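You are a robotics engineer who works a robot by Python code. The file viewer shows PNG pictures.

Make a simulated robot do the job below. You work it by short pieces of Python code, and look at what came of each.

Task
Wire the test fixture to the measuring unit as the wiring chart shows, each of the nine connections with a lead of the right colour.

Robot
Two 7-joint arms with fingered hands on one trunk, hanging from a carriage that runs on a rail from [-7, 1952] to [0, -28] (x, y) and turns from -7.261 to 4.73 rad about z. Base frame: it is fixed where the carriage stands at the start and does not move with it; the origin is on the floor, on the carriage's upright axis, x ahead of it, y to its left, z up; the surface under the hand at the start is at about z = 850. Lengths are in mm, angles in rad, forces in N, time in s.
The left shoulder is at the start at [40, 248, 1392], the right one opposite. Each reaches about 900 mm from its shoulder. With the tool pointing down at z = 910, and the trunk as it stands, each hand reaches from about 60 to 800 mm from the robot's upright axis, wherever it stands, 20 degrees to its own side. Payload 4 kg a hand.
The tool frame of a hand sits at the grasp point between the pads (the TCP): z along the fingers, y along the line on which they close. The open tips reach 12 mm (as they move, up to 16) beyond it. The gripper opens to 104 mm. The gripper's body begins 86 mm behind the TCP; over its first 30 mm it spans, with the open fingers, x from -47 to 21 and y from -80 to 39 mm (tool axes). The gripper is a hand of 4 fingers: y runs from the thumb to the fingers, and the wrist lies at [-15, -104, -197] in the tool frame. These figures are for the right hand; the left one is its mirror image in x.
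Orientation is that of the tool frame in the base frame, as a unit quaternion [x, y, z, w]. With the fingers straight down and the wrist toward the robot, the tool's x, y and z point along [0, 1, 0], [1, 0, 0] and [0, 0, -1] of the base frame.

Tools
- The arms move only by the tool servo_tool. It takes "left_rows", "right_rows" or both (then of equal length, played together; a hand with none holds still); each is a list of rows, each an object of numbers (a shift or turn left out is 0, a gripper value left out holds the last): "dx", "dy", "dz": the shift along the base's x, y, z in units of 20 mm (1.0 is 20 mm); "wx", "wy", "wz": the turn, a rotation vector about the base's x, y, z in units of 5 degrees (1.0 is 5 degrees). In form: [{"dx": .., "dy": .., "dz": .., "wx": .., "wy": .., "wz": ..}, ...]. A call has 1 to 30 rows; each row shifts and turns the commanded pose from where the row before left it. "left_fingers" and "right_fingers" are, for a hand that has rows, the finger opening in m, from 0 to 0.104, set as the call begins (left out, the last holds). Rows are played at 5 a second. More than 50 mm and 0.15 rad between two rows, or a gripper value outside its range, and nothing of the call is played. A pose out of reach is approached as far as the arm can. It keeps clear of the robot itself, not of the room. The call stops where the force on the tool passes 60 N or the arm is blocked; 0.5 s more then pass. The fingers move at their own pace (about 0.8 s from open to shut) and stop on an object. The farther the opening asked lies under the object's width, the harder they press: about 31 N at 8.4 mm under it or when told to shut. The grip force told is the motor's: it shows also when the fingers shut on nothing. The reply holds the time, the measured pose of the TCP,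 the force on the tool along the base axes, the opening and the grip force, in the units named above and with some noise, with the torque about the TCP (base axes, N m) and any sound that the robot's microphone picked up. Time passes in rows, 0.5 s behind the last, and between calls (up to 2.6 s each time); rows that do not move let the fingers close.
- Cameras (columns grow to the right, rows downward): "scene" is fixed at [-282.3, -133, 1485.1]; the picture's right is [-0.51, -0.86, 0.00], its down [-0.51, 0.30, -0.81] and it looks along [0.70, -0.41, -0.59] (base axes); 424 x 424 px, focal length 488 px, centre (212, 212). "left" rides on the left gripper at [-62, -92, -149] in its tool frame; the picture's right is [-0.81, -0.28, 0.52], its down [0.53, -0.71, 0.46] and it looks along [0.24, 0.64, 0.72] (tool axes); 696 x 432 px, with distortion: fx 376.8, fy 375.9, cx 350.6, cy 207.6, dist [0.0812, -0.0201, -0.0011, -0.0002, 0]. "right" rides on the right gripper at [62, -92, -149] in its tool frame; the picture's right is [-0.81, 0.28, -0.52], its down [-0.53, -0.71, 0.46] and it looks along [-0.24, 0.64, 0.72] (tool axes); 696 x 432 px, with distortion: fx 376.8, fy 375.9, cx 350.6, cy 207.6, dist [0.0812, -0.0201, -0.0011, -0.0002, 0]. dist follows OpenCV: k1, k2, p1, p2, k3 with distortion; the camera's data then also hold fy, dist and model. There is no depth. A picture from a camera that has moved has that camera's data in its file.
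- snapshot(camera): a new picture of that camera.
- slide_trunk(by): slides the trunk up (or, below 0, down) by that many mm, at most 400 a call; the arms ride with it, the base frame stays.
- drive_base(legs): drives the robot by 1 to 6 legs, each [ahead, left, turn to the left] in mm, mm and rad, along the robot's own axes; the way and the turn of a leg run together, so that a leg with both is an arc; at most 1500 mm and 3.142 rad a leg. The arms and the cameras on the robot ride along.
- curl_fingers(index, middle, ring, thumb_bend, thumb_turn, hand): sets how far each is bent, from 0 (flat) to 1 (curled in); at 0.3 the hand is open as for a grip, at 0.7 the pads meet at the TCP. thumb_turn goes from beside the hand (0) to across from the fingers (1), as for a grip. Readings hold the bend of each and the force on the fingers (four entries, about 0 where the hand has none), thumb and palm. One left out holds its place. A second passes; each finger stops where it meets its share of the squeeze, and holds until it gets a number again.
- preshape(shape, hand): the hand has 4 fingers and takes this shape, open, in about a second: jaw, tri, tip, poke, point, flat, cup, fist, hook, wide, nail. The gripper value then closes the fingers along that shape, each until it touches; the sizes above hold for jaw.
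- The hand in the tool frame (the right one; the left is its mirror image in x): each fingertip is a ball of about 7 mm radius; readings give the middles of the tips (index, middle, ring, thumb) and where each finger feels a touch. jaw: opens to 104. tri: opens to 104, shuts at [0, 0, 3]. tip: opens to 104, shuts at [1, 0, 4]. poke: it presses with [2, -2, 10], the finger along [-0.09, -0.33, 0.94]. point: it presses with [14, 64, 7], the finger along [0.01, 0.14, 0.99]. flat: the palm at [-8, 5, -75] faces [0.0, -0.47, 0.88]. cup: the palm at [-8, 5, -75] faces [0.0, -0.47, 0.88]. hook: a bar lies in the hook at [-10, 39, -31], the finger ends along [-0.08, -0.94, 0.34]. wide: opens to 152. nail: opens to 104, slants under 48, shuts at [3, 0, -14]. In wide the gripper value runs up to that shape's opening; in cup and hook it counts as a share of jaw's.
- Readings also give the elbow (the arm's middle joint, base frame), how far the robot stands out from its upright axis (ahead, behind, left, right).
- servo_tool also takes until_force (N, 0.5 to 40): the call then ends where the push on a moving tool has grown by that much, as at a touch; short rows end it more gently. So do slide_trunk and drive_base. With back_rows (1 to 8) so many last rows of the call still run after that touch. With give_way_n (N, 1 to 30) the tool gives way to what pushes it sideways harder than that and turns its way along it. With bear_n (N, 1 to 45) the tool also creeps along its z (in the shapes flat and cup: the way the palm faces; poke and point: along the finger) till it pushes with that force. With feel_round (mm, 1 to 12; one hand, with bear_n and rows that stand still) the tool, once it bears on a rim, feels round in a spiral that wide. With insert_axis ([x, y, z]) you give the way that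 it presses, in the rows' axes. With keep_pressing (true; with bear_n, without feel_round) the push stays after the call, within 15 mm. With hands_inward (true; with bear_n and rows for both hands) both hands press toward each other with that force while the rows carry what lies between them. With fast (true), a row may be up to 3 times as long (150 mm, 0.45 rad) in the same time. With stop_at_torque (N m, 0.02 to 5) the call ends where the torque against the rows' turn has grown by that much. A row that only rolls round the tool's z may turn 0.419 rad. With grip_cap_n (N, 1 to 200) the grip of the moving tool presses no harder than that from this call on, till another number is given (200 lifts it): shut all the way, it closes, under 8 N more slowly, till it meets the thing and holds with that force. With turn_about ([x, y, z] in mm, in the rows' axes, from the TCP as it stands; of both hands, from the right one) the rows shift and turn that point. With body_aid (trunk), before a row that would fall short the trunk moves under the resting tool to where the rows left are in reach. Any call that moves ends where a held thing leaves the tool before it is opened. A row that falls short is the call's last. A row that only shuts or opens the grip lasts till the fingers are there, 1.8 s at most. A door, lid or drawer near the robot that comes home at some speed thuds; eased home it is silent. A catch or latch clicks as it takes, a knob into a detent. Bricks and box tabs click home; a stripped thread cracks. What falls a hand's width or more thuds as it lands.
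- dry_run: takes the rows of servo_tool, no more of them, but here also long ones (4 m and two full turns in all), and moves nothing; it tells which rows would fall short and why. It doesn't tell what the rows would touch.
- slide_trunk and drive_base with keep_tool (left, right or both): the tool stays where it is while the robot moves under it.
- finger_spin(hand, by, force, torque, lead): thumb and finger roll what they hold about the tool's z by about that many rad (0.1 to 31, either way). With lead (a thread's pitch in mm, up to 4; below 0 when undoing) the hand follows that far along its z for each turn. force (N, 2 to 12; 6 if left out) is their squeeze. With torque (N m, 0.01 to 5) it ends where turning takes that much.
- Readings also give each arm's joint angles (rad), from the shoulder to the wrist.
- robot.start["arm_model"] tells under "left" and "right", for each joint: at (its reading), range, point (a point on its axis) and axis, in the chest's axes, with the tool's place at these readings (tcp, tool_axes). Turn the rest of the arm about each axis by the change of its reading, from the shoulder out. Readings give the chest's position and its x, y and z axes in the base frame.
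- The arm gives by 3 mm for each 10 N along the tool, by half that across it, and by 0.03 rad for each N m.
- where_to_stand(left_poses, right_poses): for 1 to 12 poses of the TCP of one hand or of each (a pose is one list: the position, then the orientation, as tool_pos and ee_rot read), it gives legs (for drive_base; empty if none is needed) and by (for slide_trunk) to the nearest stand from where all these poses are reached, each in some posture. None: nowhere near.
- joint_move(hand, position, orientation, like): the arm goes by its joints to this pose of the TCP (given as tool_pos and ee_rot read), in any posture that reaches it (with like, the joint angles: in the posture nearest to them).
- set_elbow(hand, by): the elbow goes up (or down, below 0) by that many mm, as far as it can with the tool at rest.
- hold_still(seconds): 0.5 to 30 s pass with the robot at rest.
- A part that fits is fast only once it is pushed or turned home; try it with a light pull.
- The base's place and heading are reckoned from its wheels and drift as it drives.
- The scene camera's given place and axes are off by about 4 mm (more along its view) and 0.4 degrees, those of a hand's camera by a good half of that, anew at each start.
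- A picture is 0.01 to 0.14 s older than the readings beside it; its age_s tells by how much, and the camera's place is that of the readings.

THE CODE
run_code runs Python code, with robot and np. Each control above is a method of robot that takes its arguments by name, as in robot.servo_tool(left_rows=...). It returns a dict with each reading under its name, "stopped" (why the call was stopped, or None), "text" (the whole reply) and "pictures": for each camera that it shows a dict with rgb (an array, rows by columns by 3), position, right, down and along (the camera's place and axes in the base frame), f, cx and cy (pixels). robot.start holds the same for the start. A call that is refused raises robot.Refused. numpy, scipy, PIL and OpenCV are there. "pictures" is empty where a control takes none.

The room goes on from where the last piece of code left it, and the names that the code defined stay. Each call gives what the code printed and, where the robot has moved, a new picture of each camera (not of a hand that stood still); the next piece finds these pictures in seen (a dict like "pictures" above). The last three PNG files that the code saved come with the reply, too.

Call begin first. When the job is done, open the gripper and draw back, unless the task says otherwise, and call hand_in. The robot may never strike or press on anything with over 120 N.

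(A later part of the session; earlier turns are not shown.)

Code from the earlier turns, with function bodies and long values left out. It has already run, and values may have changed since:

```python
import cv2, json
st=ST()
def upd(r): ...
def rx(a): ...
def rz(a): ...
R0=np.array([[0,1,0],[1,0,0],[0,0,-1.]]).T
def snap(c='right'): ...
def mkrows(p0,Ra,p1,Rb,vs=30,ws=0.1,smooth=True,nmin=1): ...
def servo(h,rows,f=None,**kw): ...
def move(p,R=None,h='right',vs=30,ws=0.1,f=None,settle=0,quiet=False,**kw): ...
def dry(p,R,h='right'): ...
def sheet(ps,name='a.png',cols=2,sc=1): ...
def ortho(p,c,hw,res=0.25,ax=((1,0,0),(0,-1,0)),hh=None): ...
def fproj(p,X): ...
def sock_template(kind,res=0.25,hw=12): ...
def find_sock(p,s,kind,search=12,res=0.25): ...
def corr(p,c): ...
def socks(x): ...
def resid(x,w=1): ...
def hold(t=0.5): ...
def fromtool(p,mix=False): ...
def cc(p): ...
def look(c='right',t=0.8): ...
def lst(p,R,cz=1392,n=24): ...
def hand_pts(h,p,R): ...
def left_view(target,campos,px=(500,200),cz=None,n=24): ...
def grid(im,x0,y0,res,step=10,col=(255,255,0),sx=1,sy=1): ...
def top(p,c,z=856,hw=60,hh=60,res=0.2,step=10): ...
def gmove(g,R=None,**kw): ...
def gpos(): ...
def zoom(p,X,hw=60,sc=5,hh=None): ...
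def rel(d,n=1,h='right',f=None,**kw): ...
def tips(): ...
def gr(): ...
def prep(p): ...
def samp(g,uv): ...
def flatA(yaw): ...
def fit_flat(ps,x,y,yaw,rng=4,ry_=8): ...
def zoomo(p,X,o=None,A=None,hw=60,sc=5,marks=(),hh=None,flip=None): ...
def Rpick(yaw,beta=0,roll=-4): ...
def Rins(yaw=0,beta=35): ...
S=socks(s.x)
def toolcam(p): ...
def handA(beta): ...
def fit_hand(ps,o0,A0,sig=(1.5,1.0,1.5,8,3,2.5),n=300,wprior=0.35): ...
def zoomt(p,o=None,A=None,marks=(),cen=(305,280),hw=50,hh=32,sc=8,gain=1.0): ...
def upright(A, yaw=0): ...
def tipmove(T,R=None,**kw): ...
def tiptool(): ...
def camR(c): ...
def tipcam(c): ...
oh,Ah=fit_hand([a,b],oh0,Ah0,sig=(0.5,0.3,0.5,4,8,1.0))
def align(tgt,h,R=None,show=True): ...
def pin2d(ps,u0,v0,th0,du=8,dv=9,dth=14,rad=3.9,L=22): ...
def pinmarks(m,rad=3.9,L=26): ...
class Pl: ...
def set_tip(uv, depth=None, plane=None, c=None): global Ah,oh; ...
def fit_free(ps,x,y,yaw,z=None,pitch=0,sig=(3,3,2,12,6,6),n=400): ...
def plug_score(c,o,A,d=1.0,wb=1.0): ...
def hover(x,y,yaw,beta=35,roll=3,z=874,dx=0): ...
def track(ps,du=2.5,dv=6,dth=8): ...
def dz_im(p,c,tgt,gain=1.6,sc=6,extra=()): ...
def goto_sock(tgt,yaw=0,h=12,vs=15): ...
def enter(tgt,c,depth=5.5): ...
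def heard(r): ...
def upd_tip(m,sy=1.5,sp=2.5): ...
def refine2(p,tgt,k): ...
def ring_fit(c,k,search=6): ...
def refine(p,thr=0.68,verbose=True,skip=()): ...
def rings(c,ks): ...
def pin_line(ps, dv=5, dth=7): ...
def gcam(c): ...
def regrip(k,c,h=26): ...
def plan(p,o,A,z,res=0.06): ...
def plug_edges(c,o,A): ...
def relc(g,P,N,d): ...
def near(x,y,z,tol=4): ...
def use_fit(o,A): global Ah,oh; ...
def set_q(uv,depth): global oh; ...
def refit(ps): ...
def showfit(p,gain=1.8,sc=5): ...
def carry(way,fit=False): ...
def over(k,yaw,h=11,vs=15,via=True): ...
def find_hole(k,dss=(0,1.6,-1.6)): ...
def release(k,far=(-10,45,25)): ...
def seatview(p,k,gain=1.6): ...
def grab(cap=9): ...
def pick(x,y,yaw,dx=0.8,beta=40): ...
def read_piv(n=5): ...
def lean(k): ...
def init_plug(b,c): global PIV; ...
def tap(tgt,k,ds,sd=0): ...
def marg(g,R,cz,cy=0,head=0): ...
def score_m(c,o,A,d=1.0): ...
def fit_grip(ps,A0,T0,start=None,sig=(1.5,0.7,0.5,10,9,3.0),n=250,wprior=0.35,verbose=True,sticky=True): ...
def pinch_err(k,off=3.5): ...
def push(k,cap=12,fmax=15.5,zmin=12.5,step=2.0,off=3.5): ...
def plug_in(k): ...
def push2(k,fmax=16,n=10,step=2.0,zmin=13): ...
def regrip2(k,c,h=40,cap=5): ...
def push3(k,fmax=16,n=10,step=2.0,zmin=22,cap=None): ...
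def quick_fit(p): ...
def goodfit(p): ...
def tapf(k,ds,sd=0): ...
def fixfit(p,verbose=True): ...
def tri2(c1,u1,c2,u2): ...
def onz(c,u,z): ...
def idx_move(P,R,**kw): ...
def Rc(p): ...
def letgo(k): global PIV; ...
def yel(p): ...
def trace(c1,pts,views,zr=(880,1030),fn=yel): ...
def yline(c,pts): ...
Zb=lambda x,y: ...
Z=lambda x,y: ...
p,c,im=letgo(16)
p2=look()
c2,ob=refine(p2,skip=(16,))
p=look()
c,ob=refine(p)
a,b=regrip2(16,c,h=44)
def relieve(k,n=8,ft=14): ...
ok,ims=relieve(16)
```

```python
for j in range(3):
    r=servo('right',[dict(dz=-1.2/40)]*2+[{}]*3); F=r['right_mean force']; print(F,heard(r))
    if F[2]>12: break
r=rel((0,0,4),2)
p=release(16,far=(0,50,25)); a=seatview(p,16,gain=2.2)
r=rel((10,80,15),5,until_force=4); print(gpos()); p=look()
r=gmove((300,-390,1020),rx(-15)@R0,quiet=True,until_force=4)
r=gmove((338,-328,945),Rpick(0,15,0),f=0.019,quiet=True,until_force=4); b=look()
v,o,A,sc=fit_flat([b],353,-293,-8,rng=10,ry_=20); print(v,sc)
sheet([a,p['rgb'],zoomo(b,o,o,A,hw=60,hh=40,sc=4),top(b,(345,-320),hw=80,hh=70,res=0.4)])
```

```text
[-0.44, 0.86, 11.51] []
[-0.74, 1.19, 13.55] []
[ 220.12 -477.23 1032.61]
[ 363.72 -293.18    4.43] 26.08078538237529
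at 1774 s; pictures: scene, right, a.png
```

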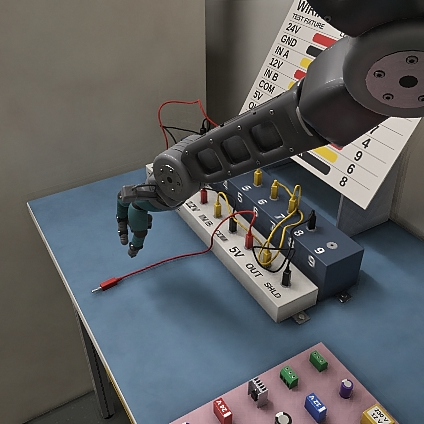

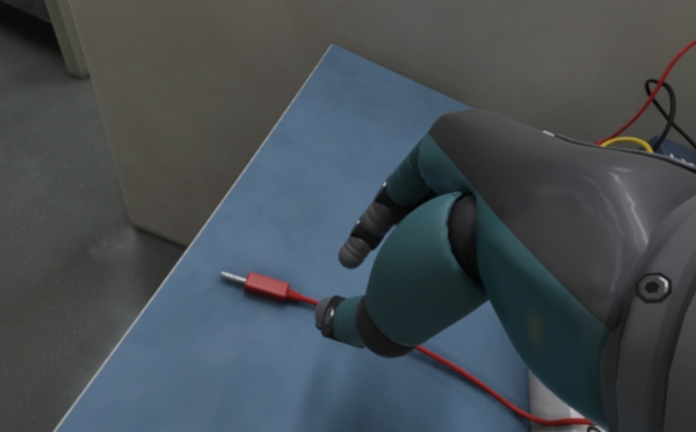

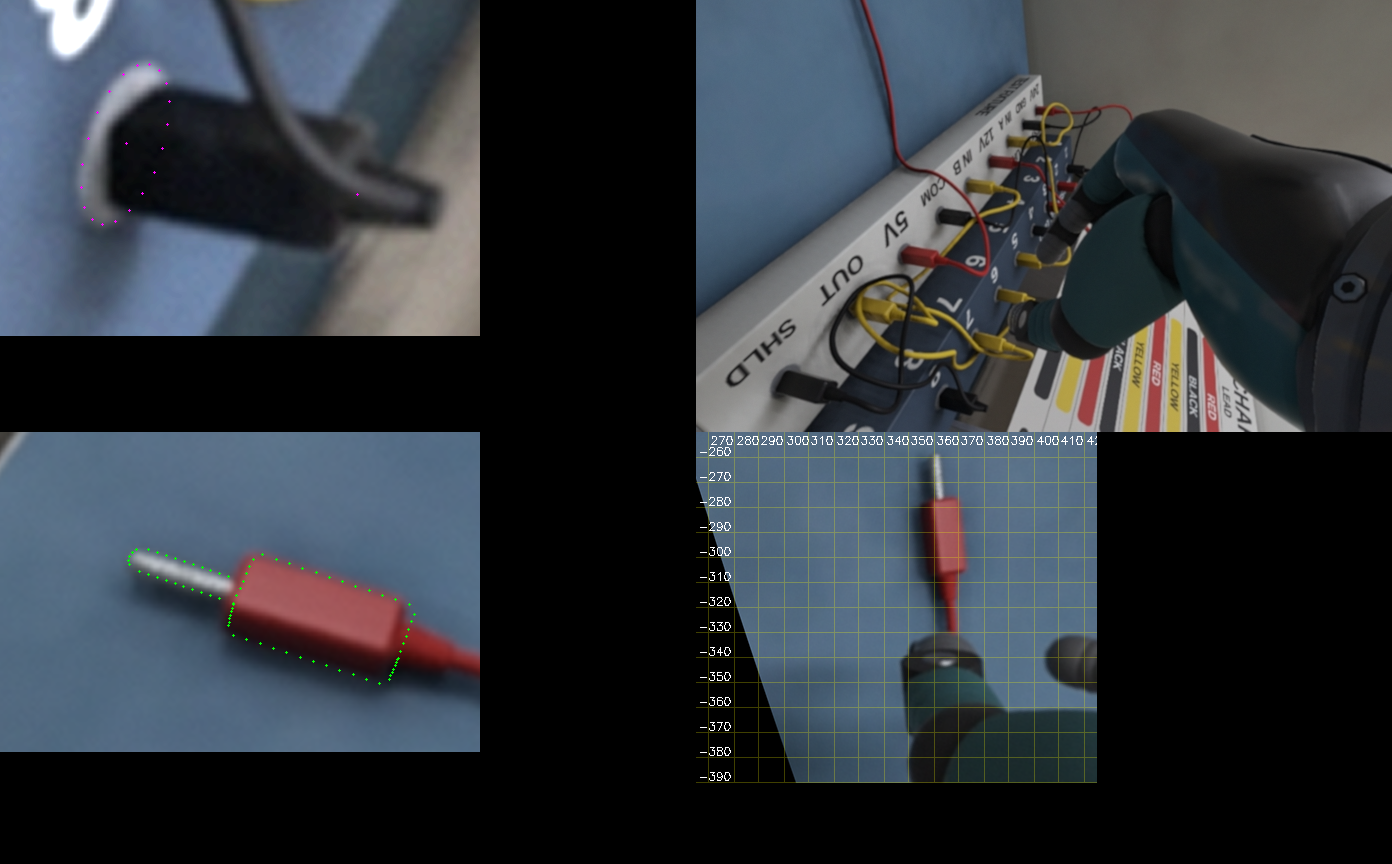

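```python
ok,ims=pick(v[0],v[1]+1,v[2],dx=0.8); print(ok)
if ok:
    p=carry([((360,-320,915),rz(2)@rx(10)@R0),((320,-400,995),rx(-25)@R0),((255,-485,1050),Rins(5,40))])
    fixfit(p); Pl.iyaw=5; a=p['rgb']
    r=tipmove((190,-595,1010),upright(Ah,5),vs=12,quiet=True,until_force=2.5); p1=look(); gr()
    p,c=over(17,5); l=snap('left'); fixfit(p); print(Pl.depth)
    ims=[ims[2],p1,showfit(p,1.4),zoomt({'rgb':l['rgb'][::-1,::-1].copy()},cen=(250,345),hw=130,hh=85,sc=2.5)]
sheet(ims)
```

```text
plug [ 360.91 -293.97    6.07] score 18.5 shift [ -2.13  -2.12 -16.66] gpos [ 363.79 -293.94  875.52] gcam [ 364.08 -294.06  872.16]
right at [ 363.8 -297.7  871.6] err [ 1.75  0.81 -2.4 ] 0.28 deg F [0.0, -0.1, -0.3] q [ 0.49  0.64 -1.84  0.67  0.68  0.68  1.36] el [164.9, -421.0, 1348.0]
open 19.6 grip 0.1 [5.6, 0.0, 0.1, 0.0, 0.1, 0.0] tips [ 1.2 15.7  3.7] [ -7.9  -3.7 -47.1] [ -0.1 -16.5   2.3] [[-4.8, 16.3, 10.8], None, None, None] F [0.2, 0.14, 3.13]
down [ 363.42 -296.85  859.41] drift [ 1.76 -0.79]
shut [ 363.32 -296.45  859.91] [9.0, 0.1, 0.0, 0.0, 5.7, 0.0]
open 3.3 grip 3.6 [5.1, 0.0, 0.0, 0.1, 4.9, 0.0] tips [ 1.  10.3  4.9] [ -7.2  -4.7 -54.7] [  0.6 -11.6   2.8] [[0.4, 6.4, 4.9], None, None, [-0.3, -5.6, 3.1]] F [0.1, 0.02, 0.28]
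fit [-26.2 -26.1 -26.3 -25.8] [ 1.9  -0.37  0.14 -0.56 -0.83 -2.39] depth 206.9 [272.31 277.69] beta 40.8 yaw -2.2
pinch 20.2 from the front [ 0.3  -0.71  3.5 ]
fit [-21.1 -24.  -23.6 -21.1] [ 0.69 -0.31  0.18 -1.17 -4.75 -0.35] depth 209.8 [274.22 278.21] beta 44.7 yaw -0.2
True
right at [ 357.7 -318.7  919.9] err [-2.33  2.2   1.51] 0.52 deg F [0.0, 0.2, -0.5] q [-0.29  0.64 -0.39  1.45  0.5  -0.3   0.35] el [-8.5, -432.2, 1335.0]
open 1.9 grip 4.0 [4.7, 0.1, 0.0, 0.0, 4.9, 0.0] tips [ 1.  10.3  4.9] [ -8.4  -2.8 -55.5] [  0.6 -11.6   2.8] [[1.7, 6.8, 4.9], None, None, [1.5, -6.4, 3.6]] F [-0.18, -0.31, -0.1]
fit [-25.  -25.  -24.2 -24.8] [ 1.42 -0.64  0.33 -4.31 -1.25  0.02] depth 208.5 [271.21 275.68] beta 41.2 yaw 0.2
fit [-24.5 -25.2 -25.2 -24.5] [ 1.09 -1.01  0.09 -3.89 -0.62  0.12] depth 207.7 [271.08 275.51] beta 40.6 yaw 0.3
open 1.9 grip 4.2 [4.7, 0.0, 0.0, 0.0, 4.8, 0.0] tips [ 1.  10.3  4.9] [ -8.4  -2.8 -55.5] [  0.6 -11.6   2.8] [[0.1, 6.3, 4.7], None, None, [0.9, -6.2, 4.0]] F [-0.04, 0.23, -0.21]
open 5.2 grip 4.1 [5.6, 0.0, 0.0, 0.0, 5.3, 0.0] tips [ 1.6 10.3  4. ] [ -8.4  -2.8 -55.5] [  0.6 -11.6   2.8] [[1.3, 6.2, 5.3], None, None, [1.5, -6.2, 3.3]] F [-0.11, 0.01, -0.12]
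socks [17] [1.] x [ 0.73 -0.67  0.3   1.03  1.16  0.08] res [0.04]
fit [-26.9 -26.9 -26.9 -26.9] [ 1.21 -0.46  0.18 -1.61 -0.23 -0.58] depth 207.7 [270.8  275.16] beta 40.2 yaw -0.4
tip-target [ 0.63  0.84 12.52] tilt 0.5
fit [-27.1 -27.1 -27.1 -27.1] [ 1.18 -0.55  0.1  -2.24 -0.21 -0.51] depth 207.6 [270.79 275.12] beta 40.2 yaw -0.3
205.1663391728456
at 1807 s; pictures: scene, right, a.png
```

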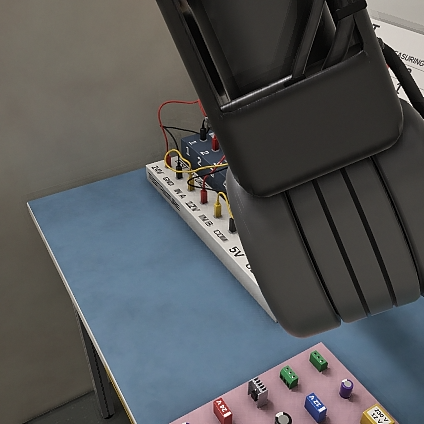

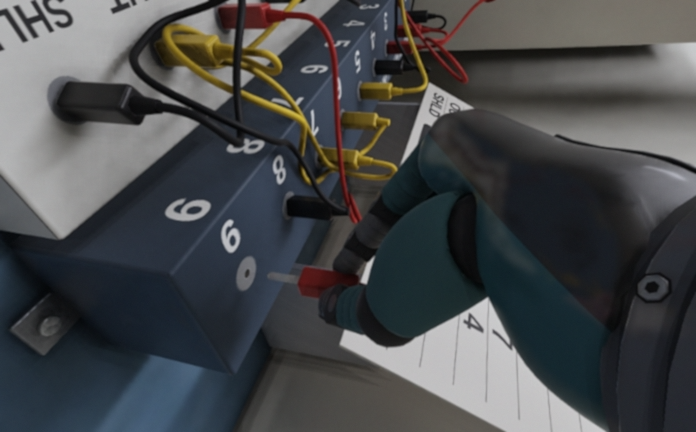

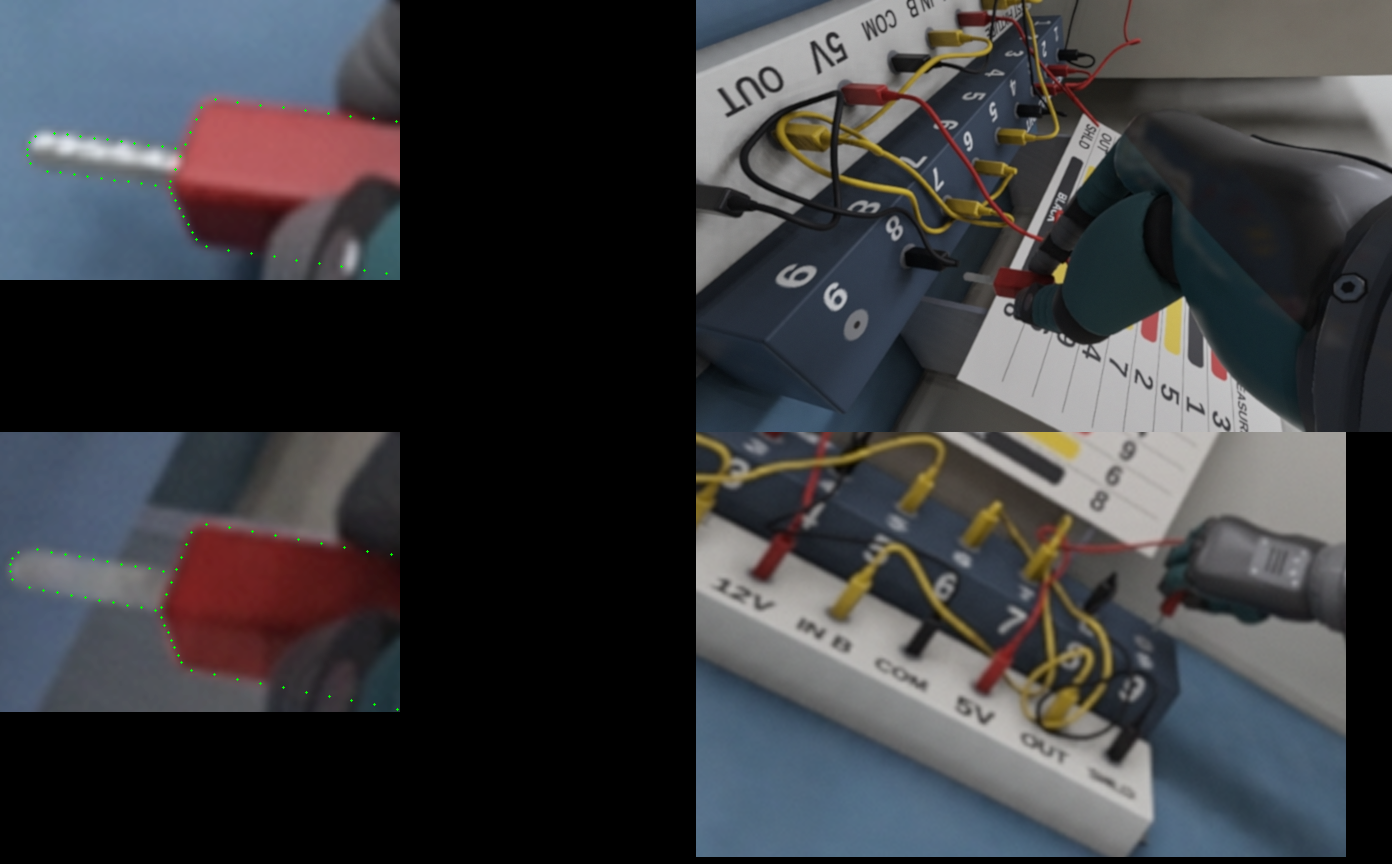

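```python
ok,ims=tapf(17,0.6); print(ok)
if ok:
    ok,im2=push(17); ims+=im2
sheet(ims,cols=3)
```

```text
e along -1.1 side 1.1 z 12.6 [17]
   e along 1.2 side 0.4 z 2.9 [17]
   e along -0.1 side -1.5 z 2.8 [17]
   e along 0.6 side -0.2 z 3.5 [17]
 tap ds 0.6 -> along 0.0 side 0.6 z -5.0 [-0.07, -0.2, 0.08]
True
push True (1,1,34):2.4 (1,-0,33):4.9 (0,-0,30):2.4 (0,0,28):3.2 (0,0,27):8.2 (1,-0,26):10.4 (-0,0,25):12.5 (-0,0,23):10.8 (0,-0,20):10.2 (-1,-1,18):8.7['heard: snap'] seat 12.6
open 2.4 grip 11.7 [12.3, 0.0, 0.1, 0.1, 13.4, 0.0] tips [1.2 9.3 5.4] [ -7.5  -3.  -57.9] [  0.7 -10.9   2.6] [[1.5, 5.5, 4.9], None, None, [-0.2, -6.1, 3.3]] F [-1.06, 1.48, 12.55]
at 1827 s; pictures: scene, right, a.png
```

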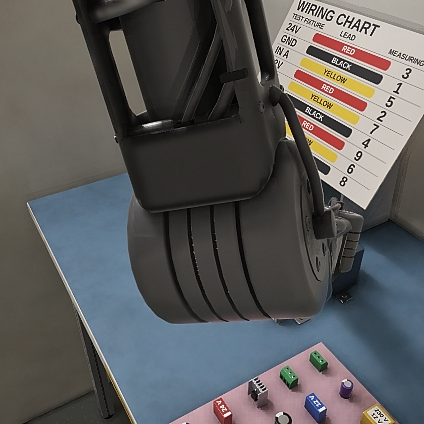

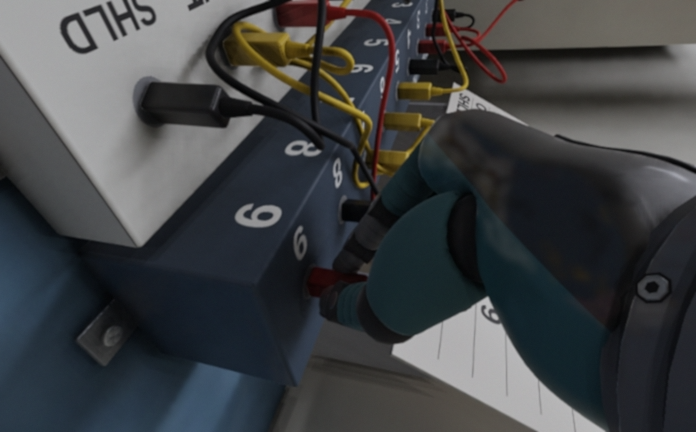

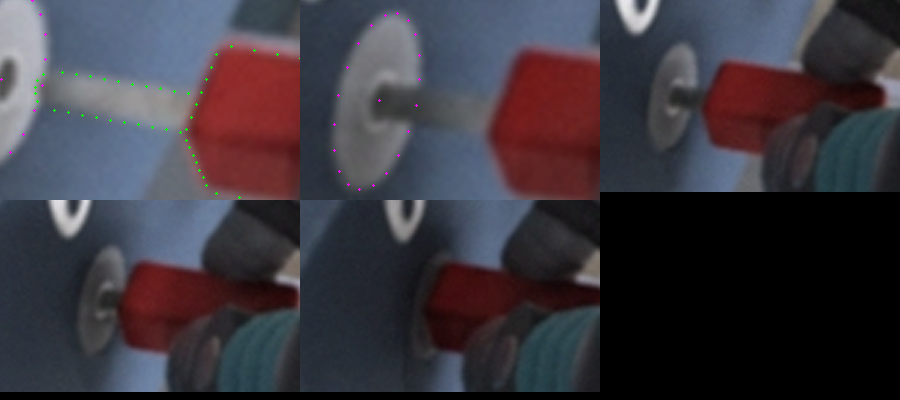

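```python
r=rel((0,0,3),2)
p=release(17,far=(-5,50,30)); a=seatview(p,17,gain=2.0); views=[p]
r=rel((0,85,15),5,until_force=4); views.append(look())
for x in (250,340,430,520):
    r=gmove((x,-455,1030),Rins(-15,42),vs=20,quiet=True,until_force=3); views.append(look())
    if r['stopped']: break
print(gpos())
sheet([a]+views[1:],cols=2)
```

```text
right at [ 250.5 -454.9 1029.6] err [-0.12 -2.22 -2.96] 0.21 deg F [0.2, -0.6, -0.4] q [-0.66  0.24 -0.04  1.86 -0.95 -1.03  0.63] el [-127.6, -324.4, 1327.5]
right at [ 340.4 -449.4 1032.6] err [-0.22  3.28  0.04] 0.56 deg F [0.0, -0.1, 0.0] q [-0.4   0.21 -0.05  1.73 -0.88 -1.07  0.48] el [-55.5, -314.1, 1296.0]
[ 519.29 -455.21 1029.43]
at 1861 s; pictures: scene, right, a.png
```

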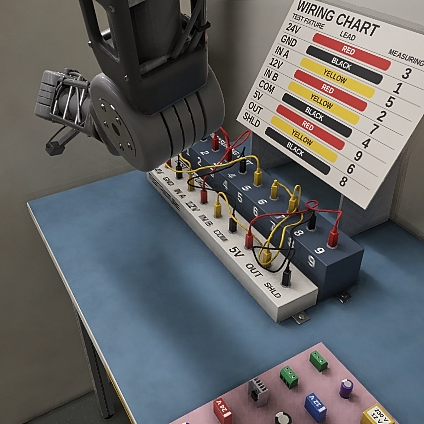

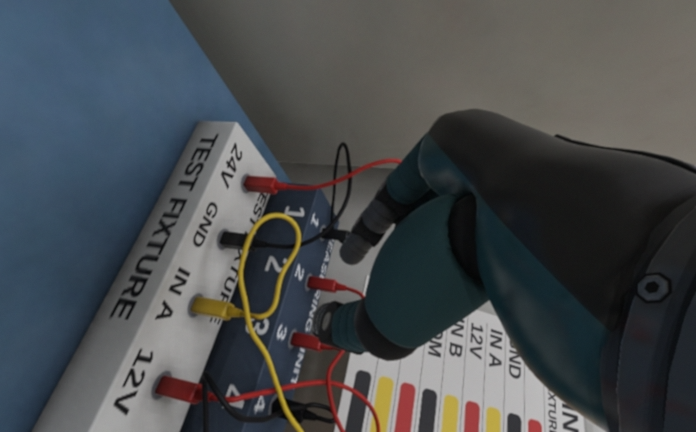

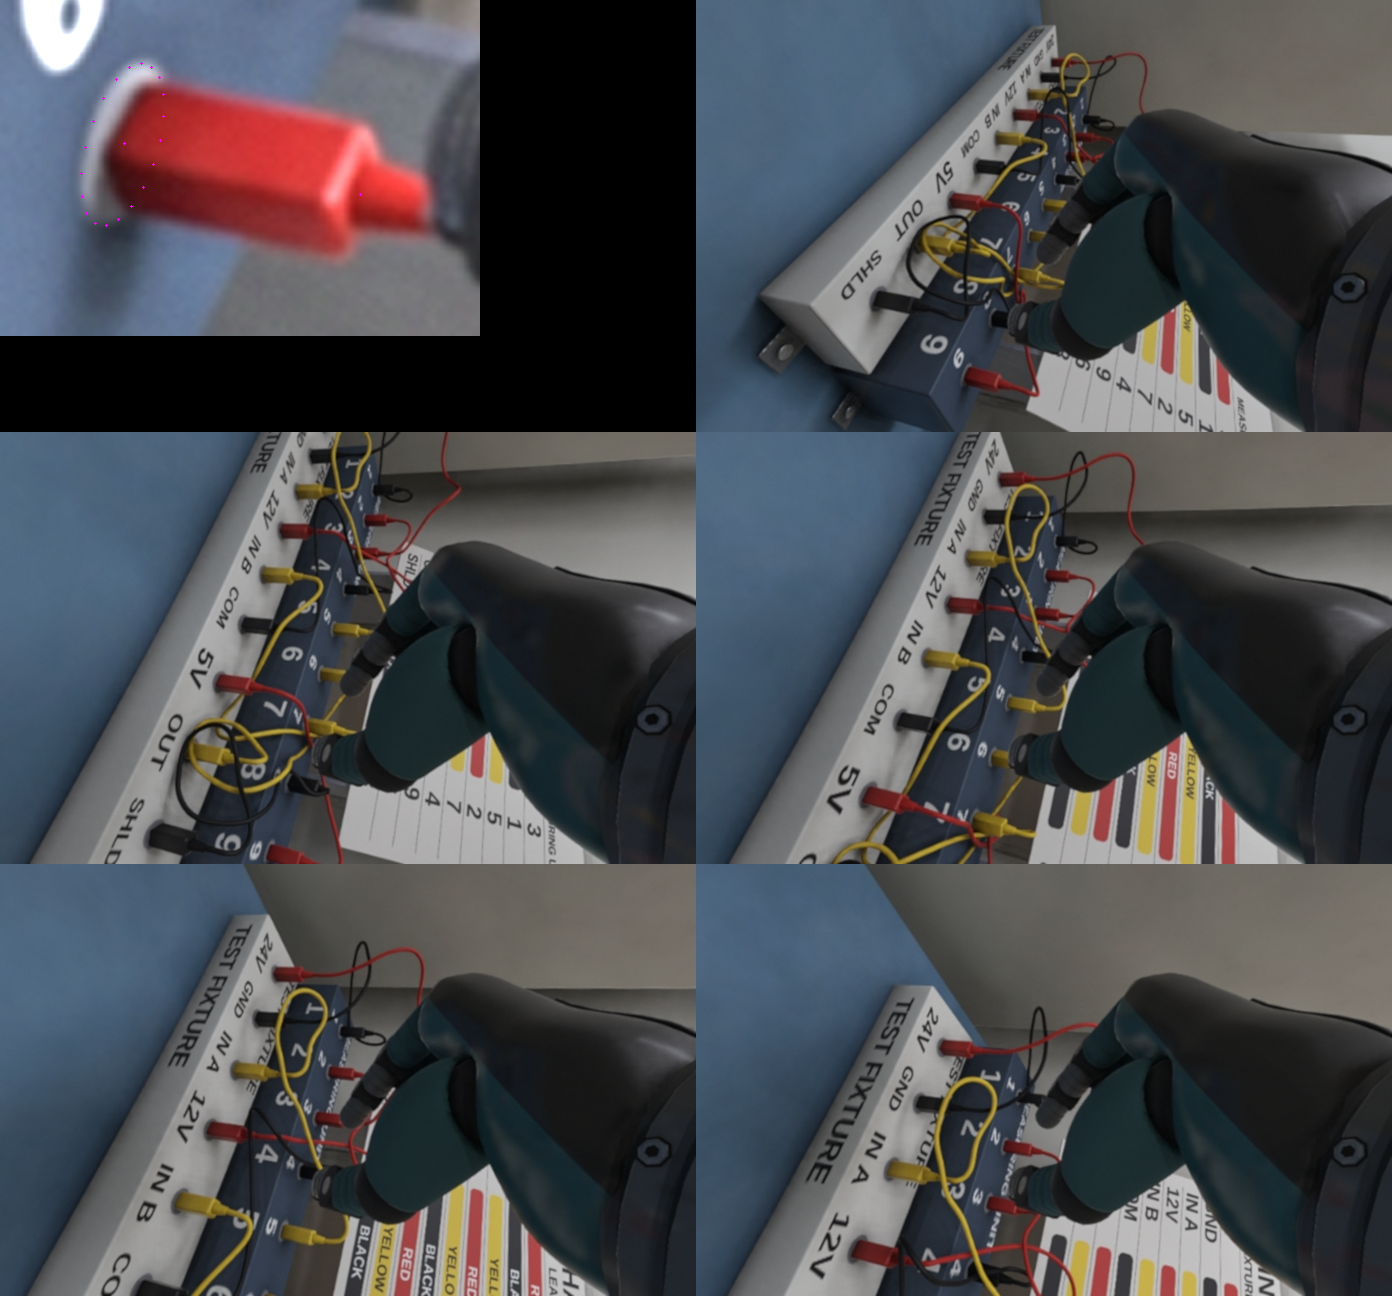

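```python
choice={0:5,1:5,2:5,3:4,4:4,5:3,6:2,7:1,8:1,9:4,10:5,11:5,12:2,13:4,14:2,15:3,16:2,17:1}
names=['24V','GND','IN A','12V','IN B','COM','5V','OUT','SHLD']+[str(i) for i in range(1,10)]
ims=[]
for k in range(18):
    p=views[choice[k]]; c=cc(p); d=np.linalg.norm(S[k]-c['position']); u=fproj(c,S[k]+[0,0,16])[0]; sc=d/377*5.5
    im=zoomt(p,gain=1.9,cen=u,hw=150/sc,hh=95/sc,sc=sc,marks=np.r_[rings(c,[k]),fproj(c,[S[k]+[5.8*np.cos(t),5.8*np.sin(t),30] for t in np.linspace(0,6.28,14)])])
    im=np.ascontiguousarray(cv2.resize(im,(300,190))); cv2.putText(im,names[k],(5,20),0,0.7,(0,255,0),2); ims.append(im)
sheet(ims,cols=5)
```

```text
at 1861 s; pictures: a.png
```

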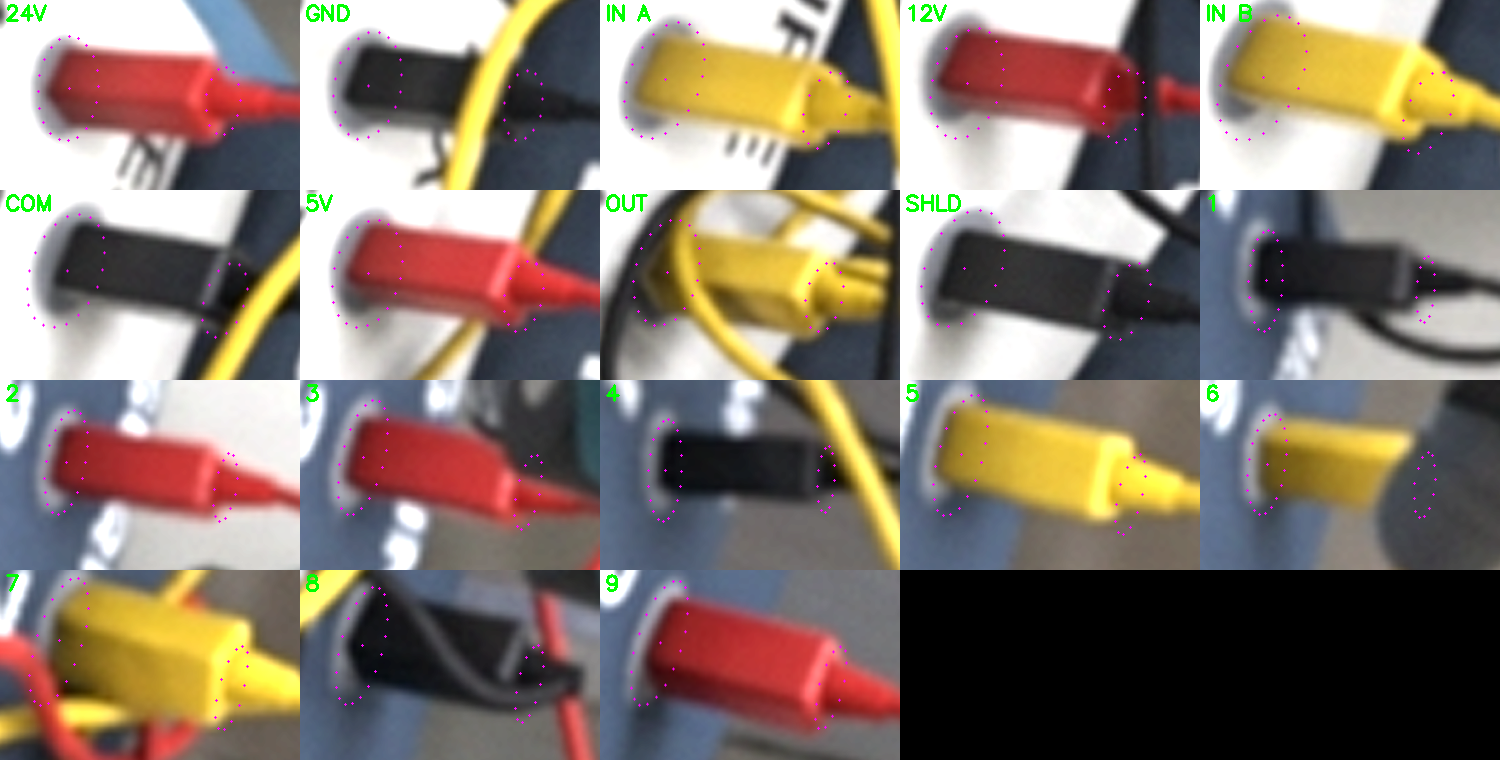

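```python
r=gmove((500,-380,1060),rx(-20)@R0,quiet=True,until_force=4)
r=gmove((470,-290,1130),Rpick(10,0,0),quiet=True,until_force=4)
r=servo('right',[{}]*4,0.08,grip_cap_n=200)
r=upd(robot.preshape(shape='jaw',hand='left'))
r=hold(3.0); print(r['right_tool_pos'],r['left_tool_pos'],r['right_opening'],r['left_opening'],r['right_mean force'],r['left_mean force'],heard(r))
ss=[snap('scene') for i in range(3)]; s=dict(ss[0]); s['rgb']=np.mean([q['rgb'] for q in ss],0).astype(np.uint8); l=snap('left')
sheet([zoomt(s,cen=(285,165),hw=140,hh=165,sc=2.6),zoomt({'rgb':l['rgb'][::-1,::-1].copy()},cen=(200,300),hw=170,hh=130,sc=2.6)])
```

```text
[470.8, -292.7, 1134.5] [401.9, -82.5, 1278.3] 79.7 100.9 [-0.22, 0.04, 0.02] [-0.05, -0.08, -0.05] []
at 1876 s; pictures: scene, right, left, a.png
```

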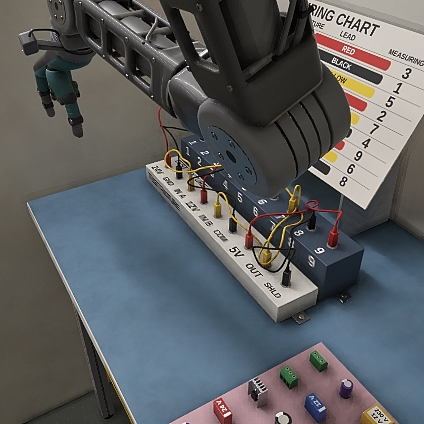

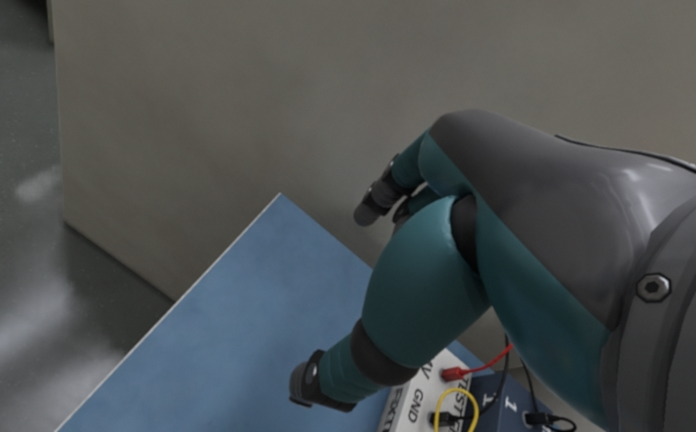

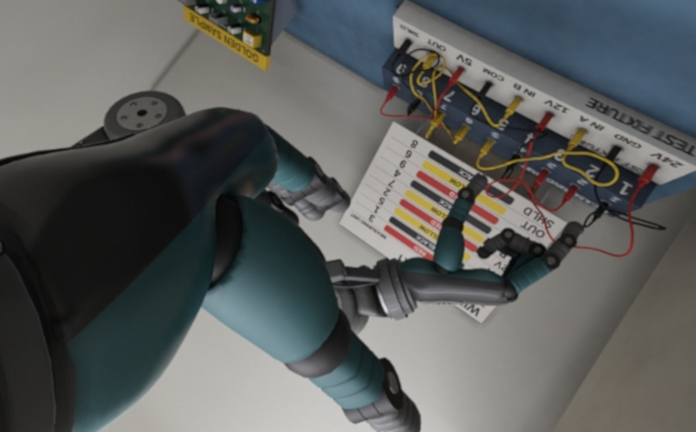

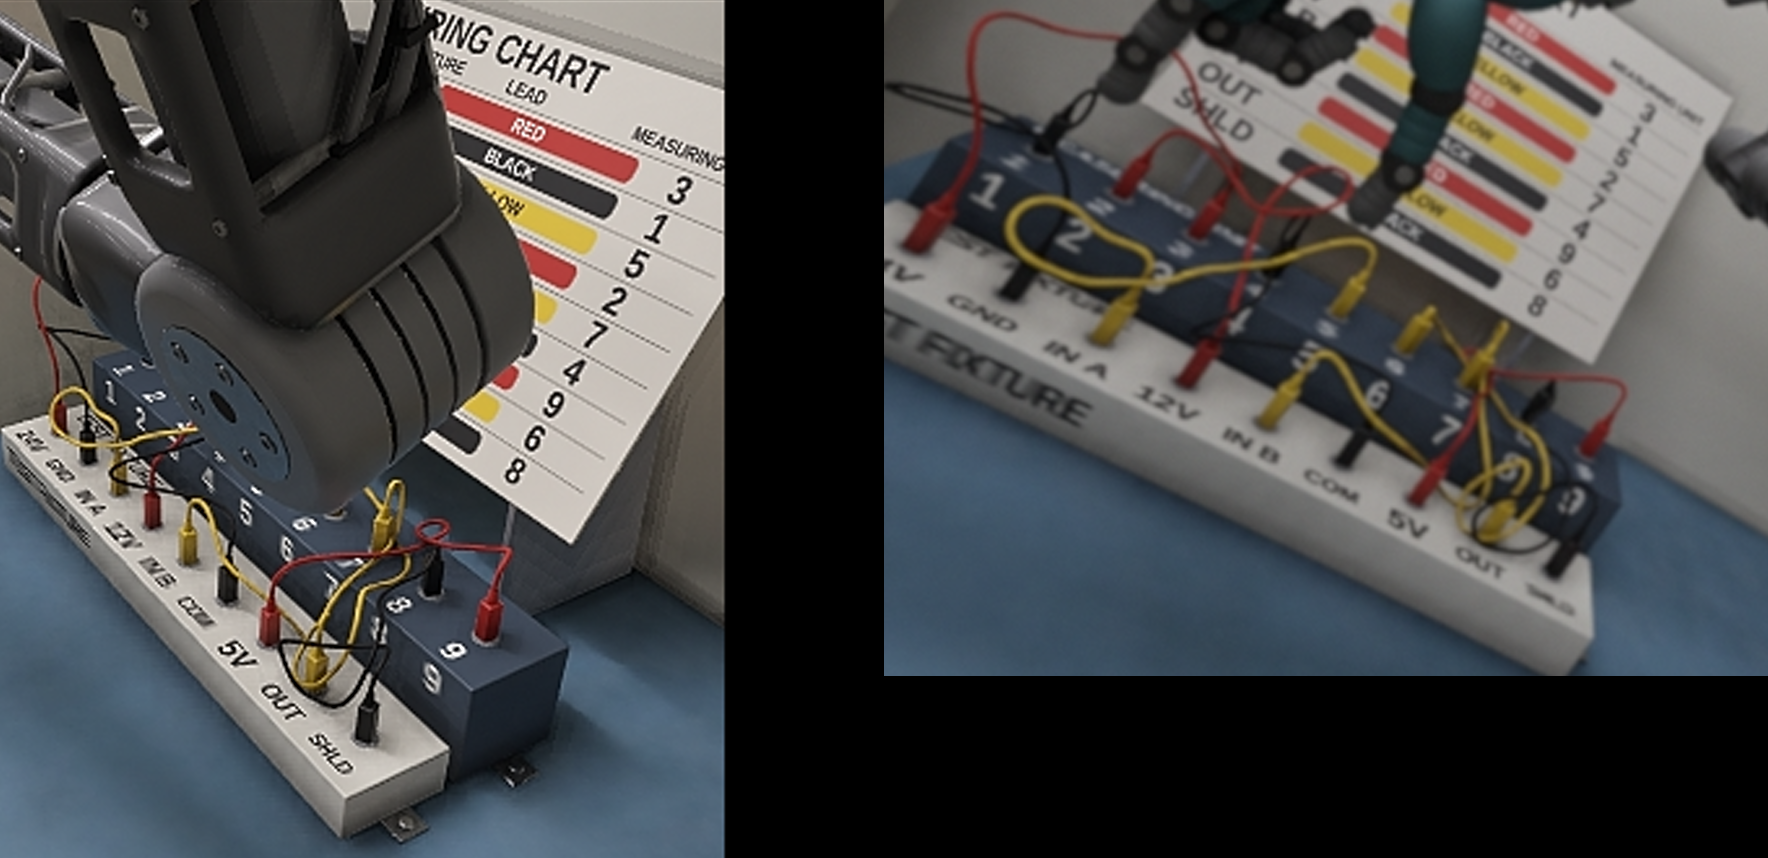

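Request:
hand_in()

```text
Handed in.
```

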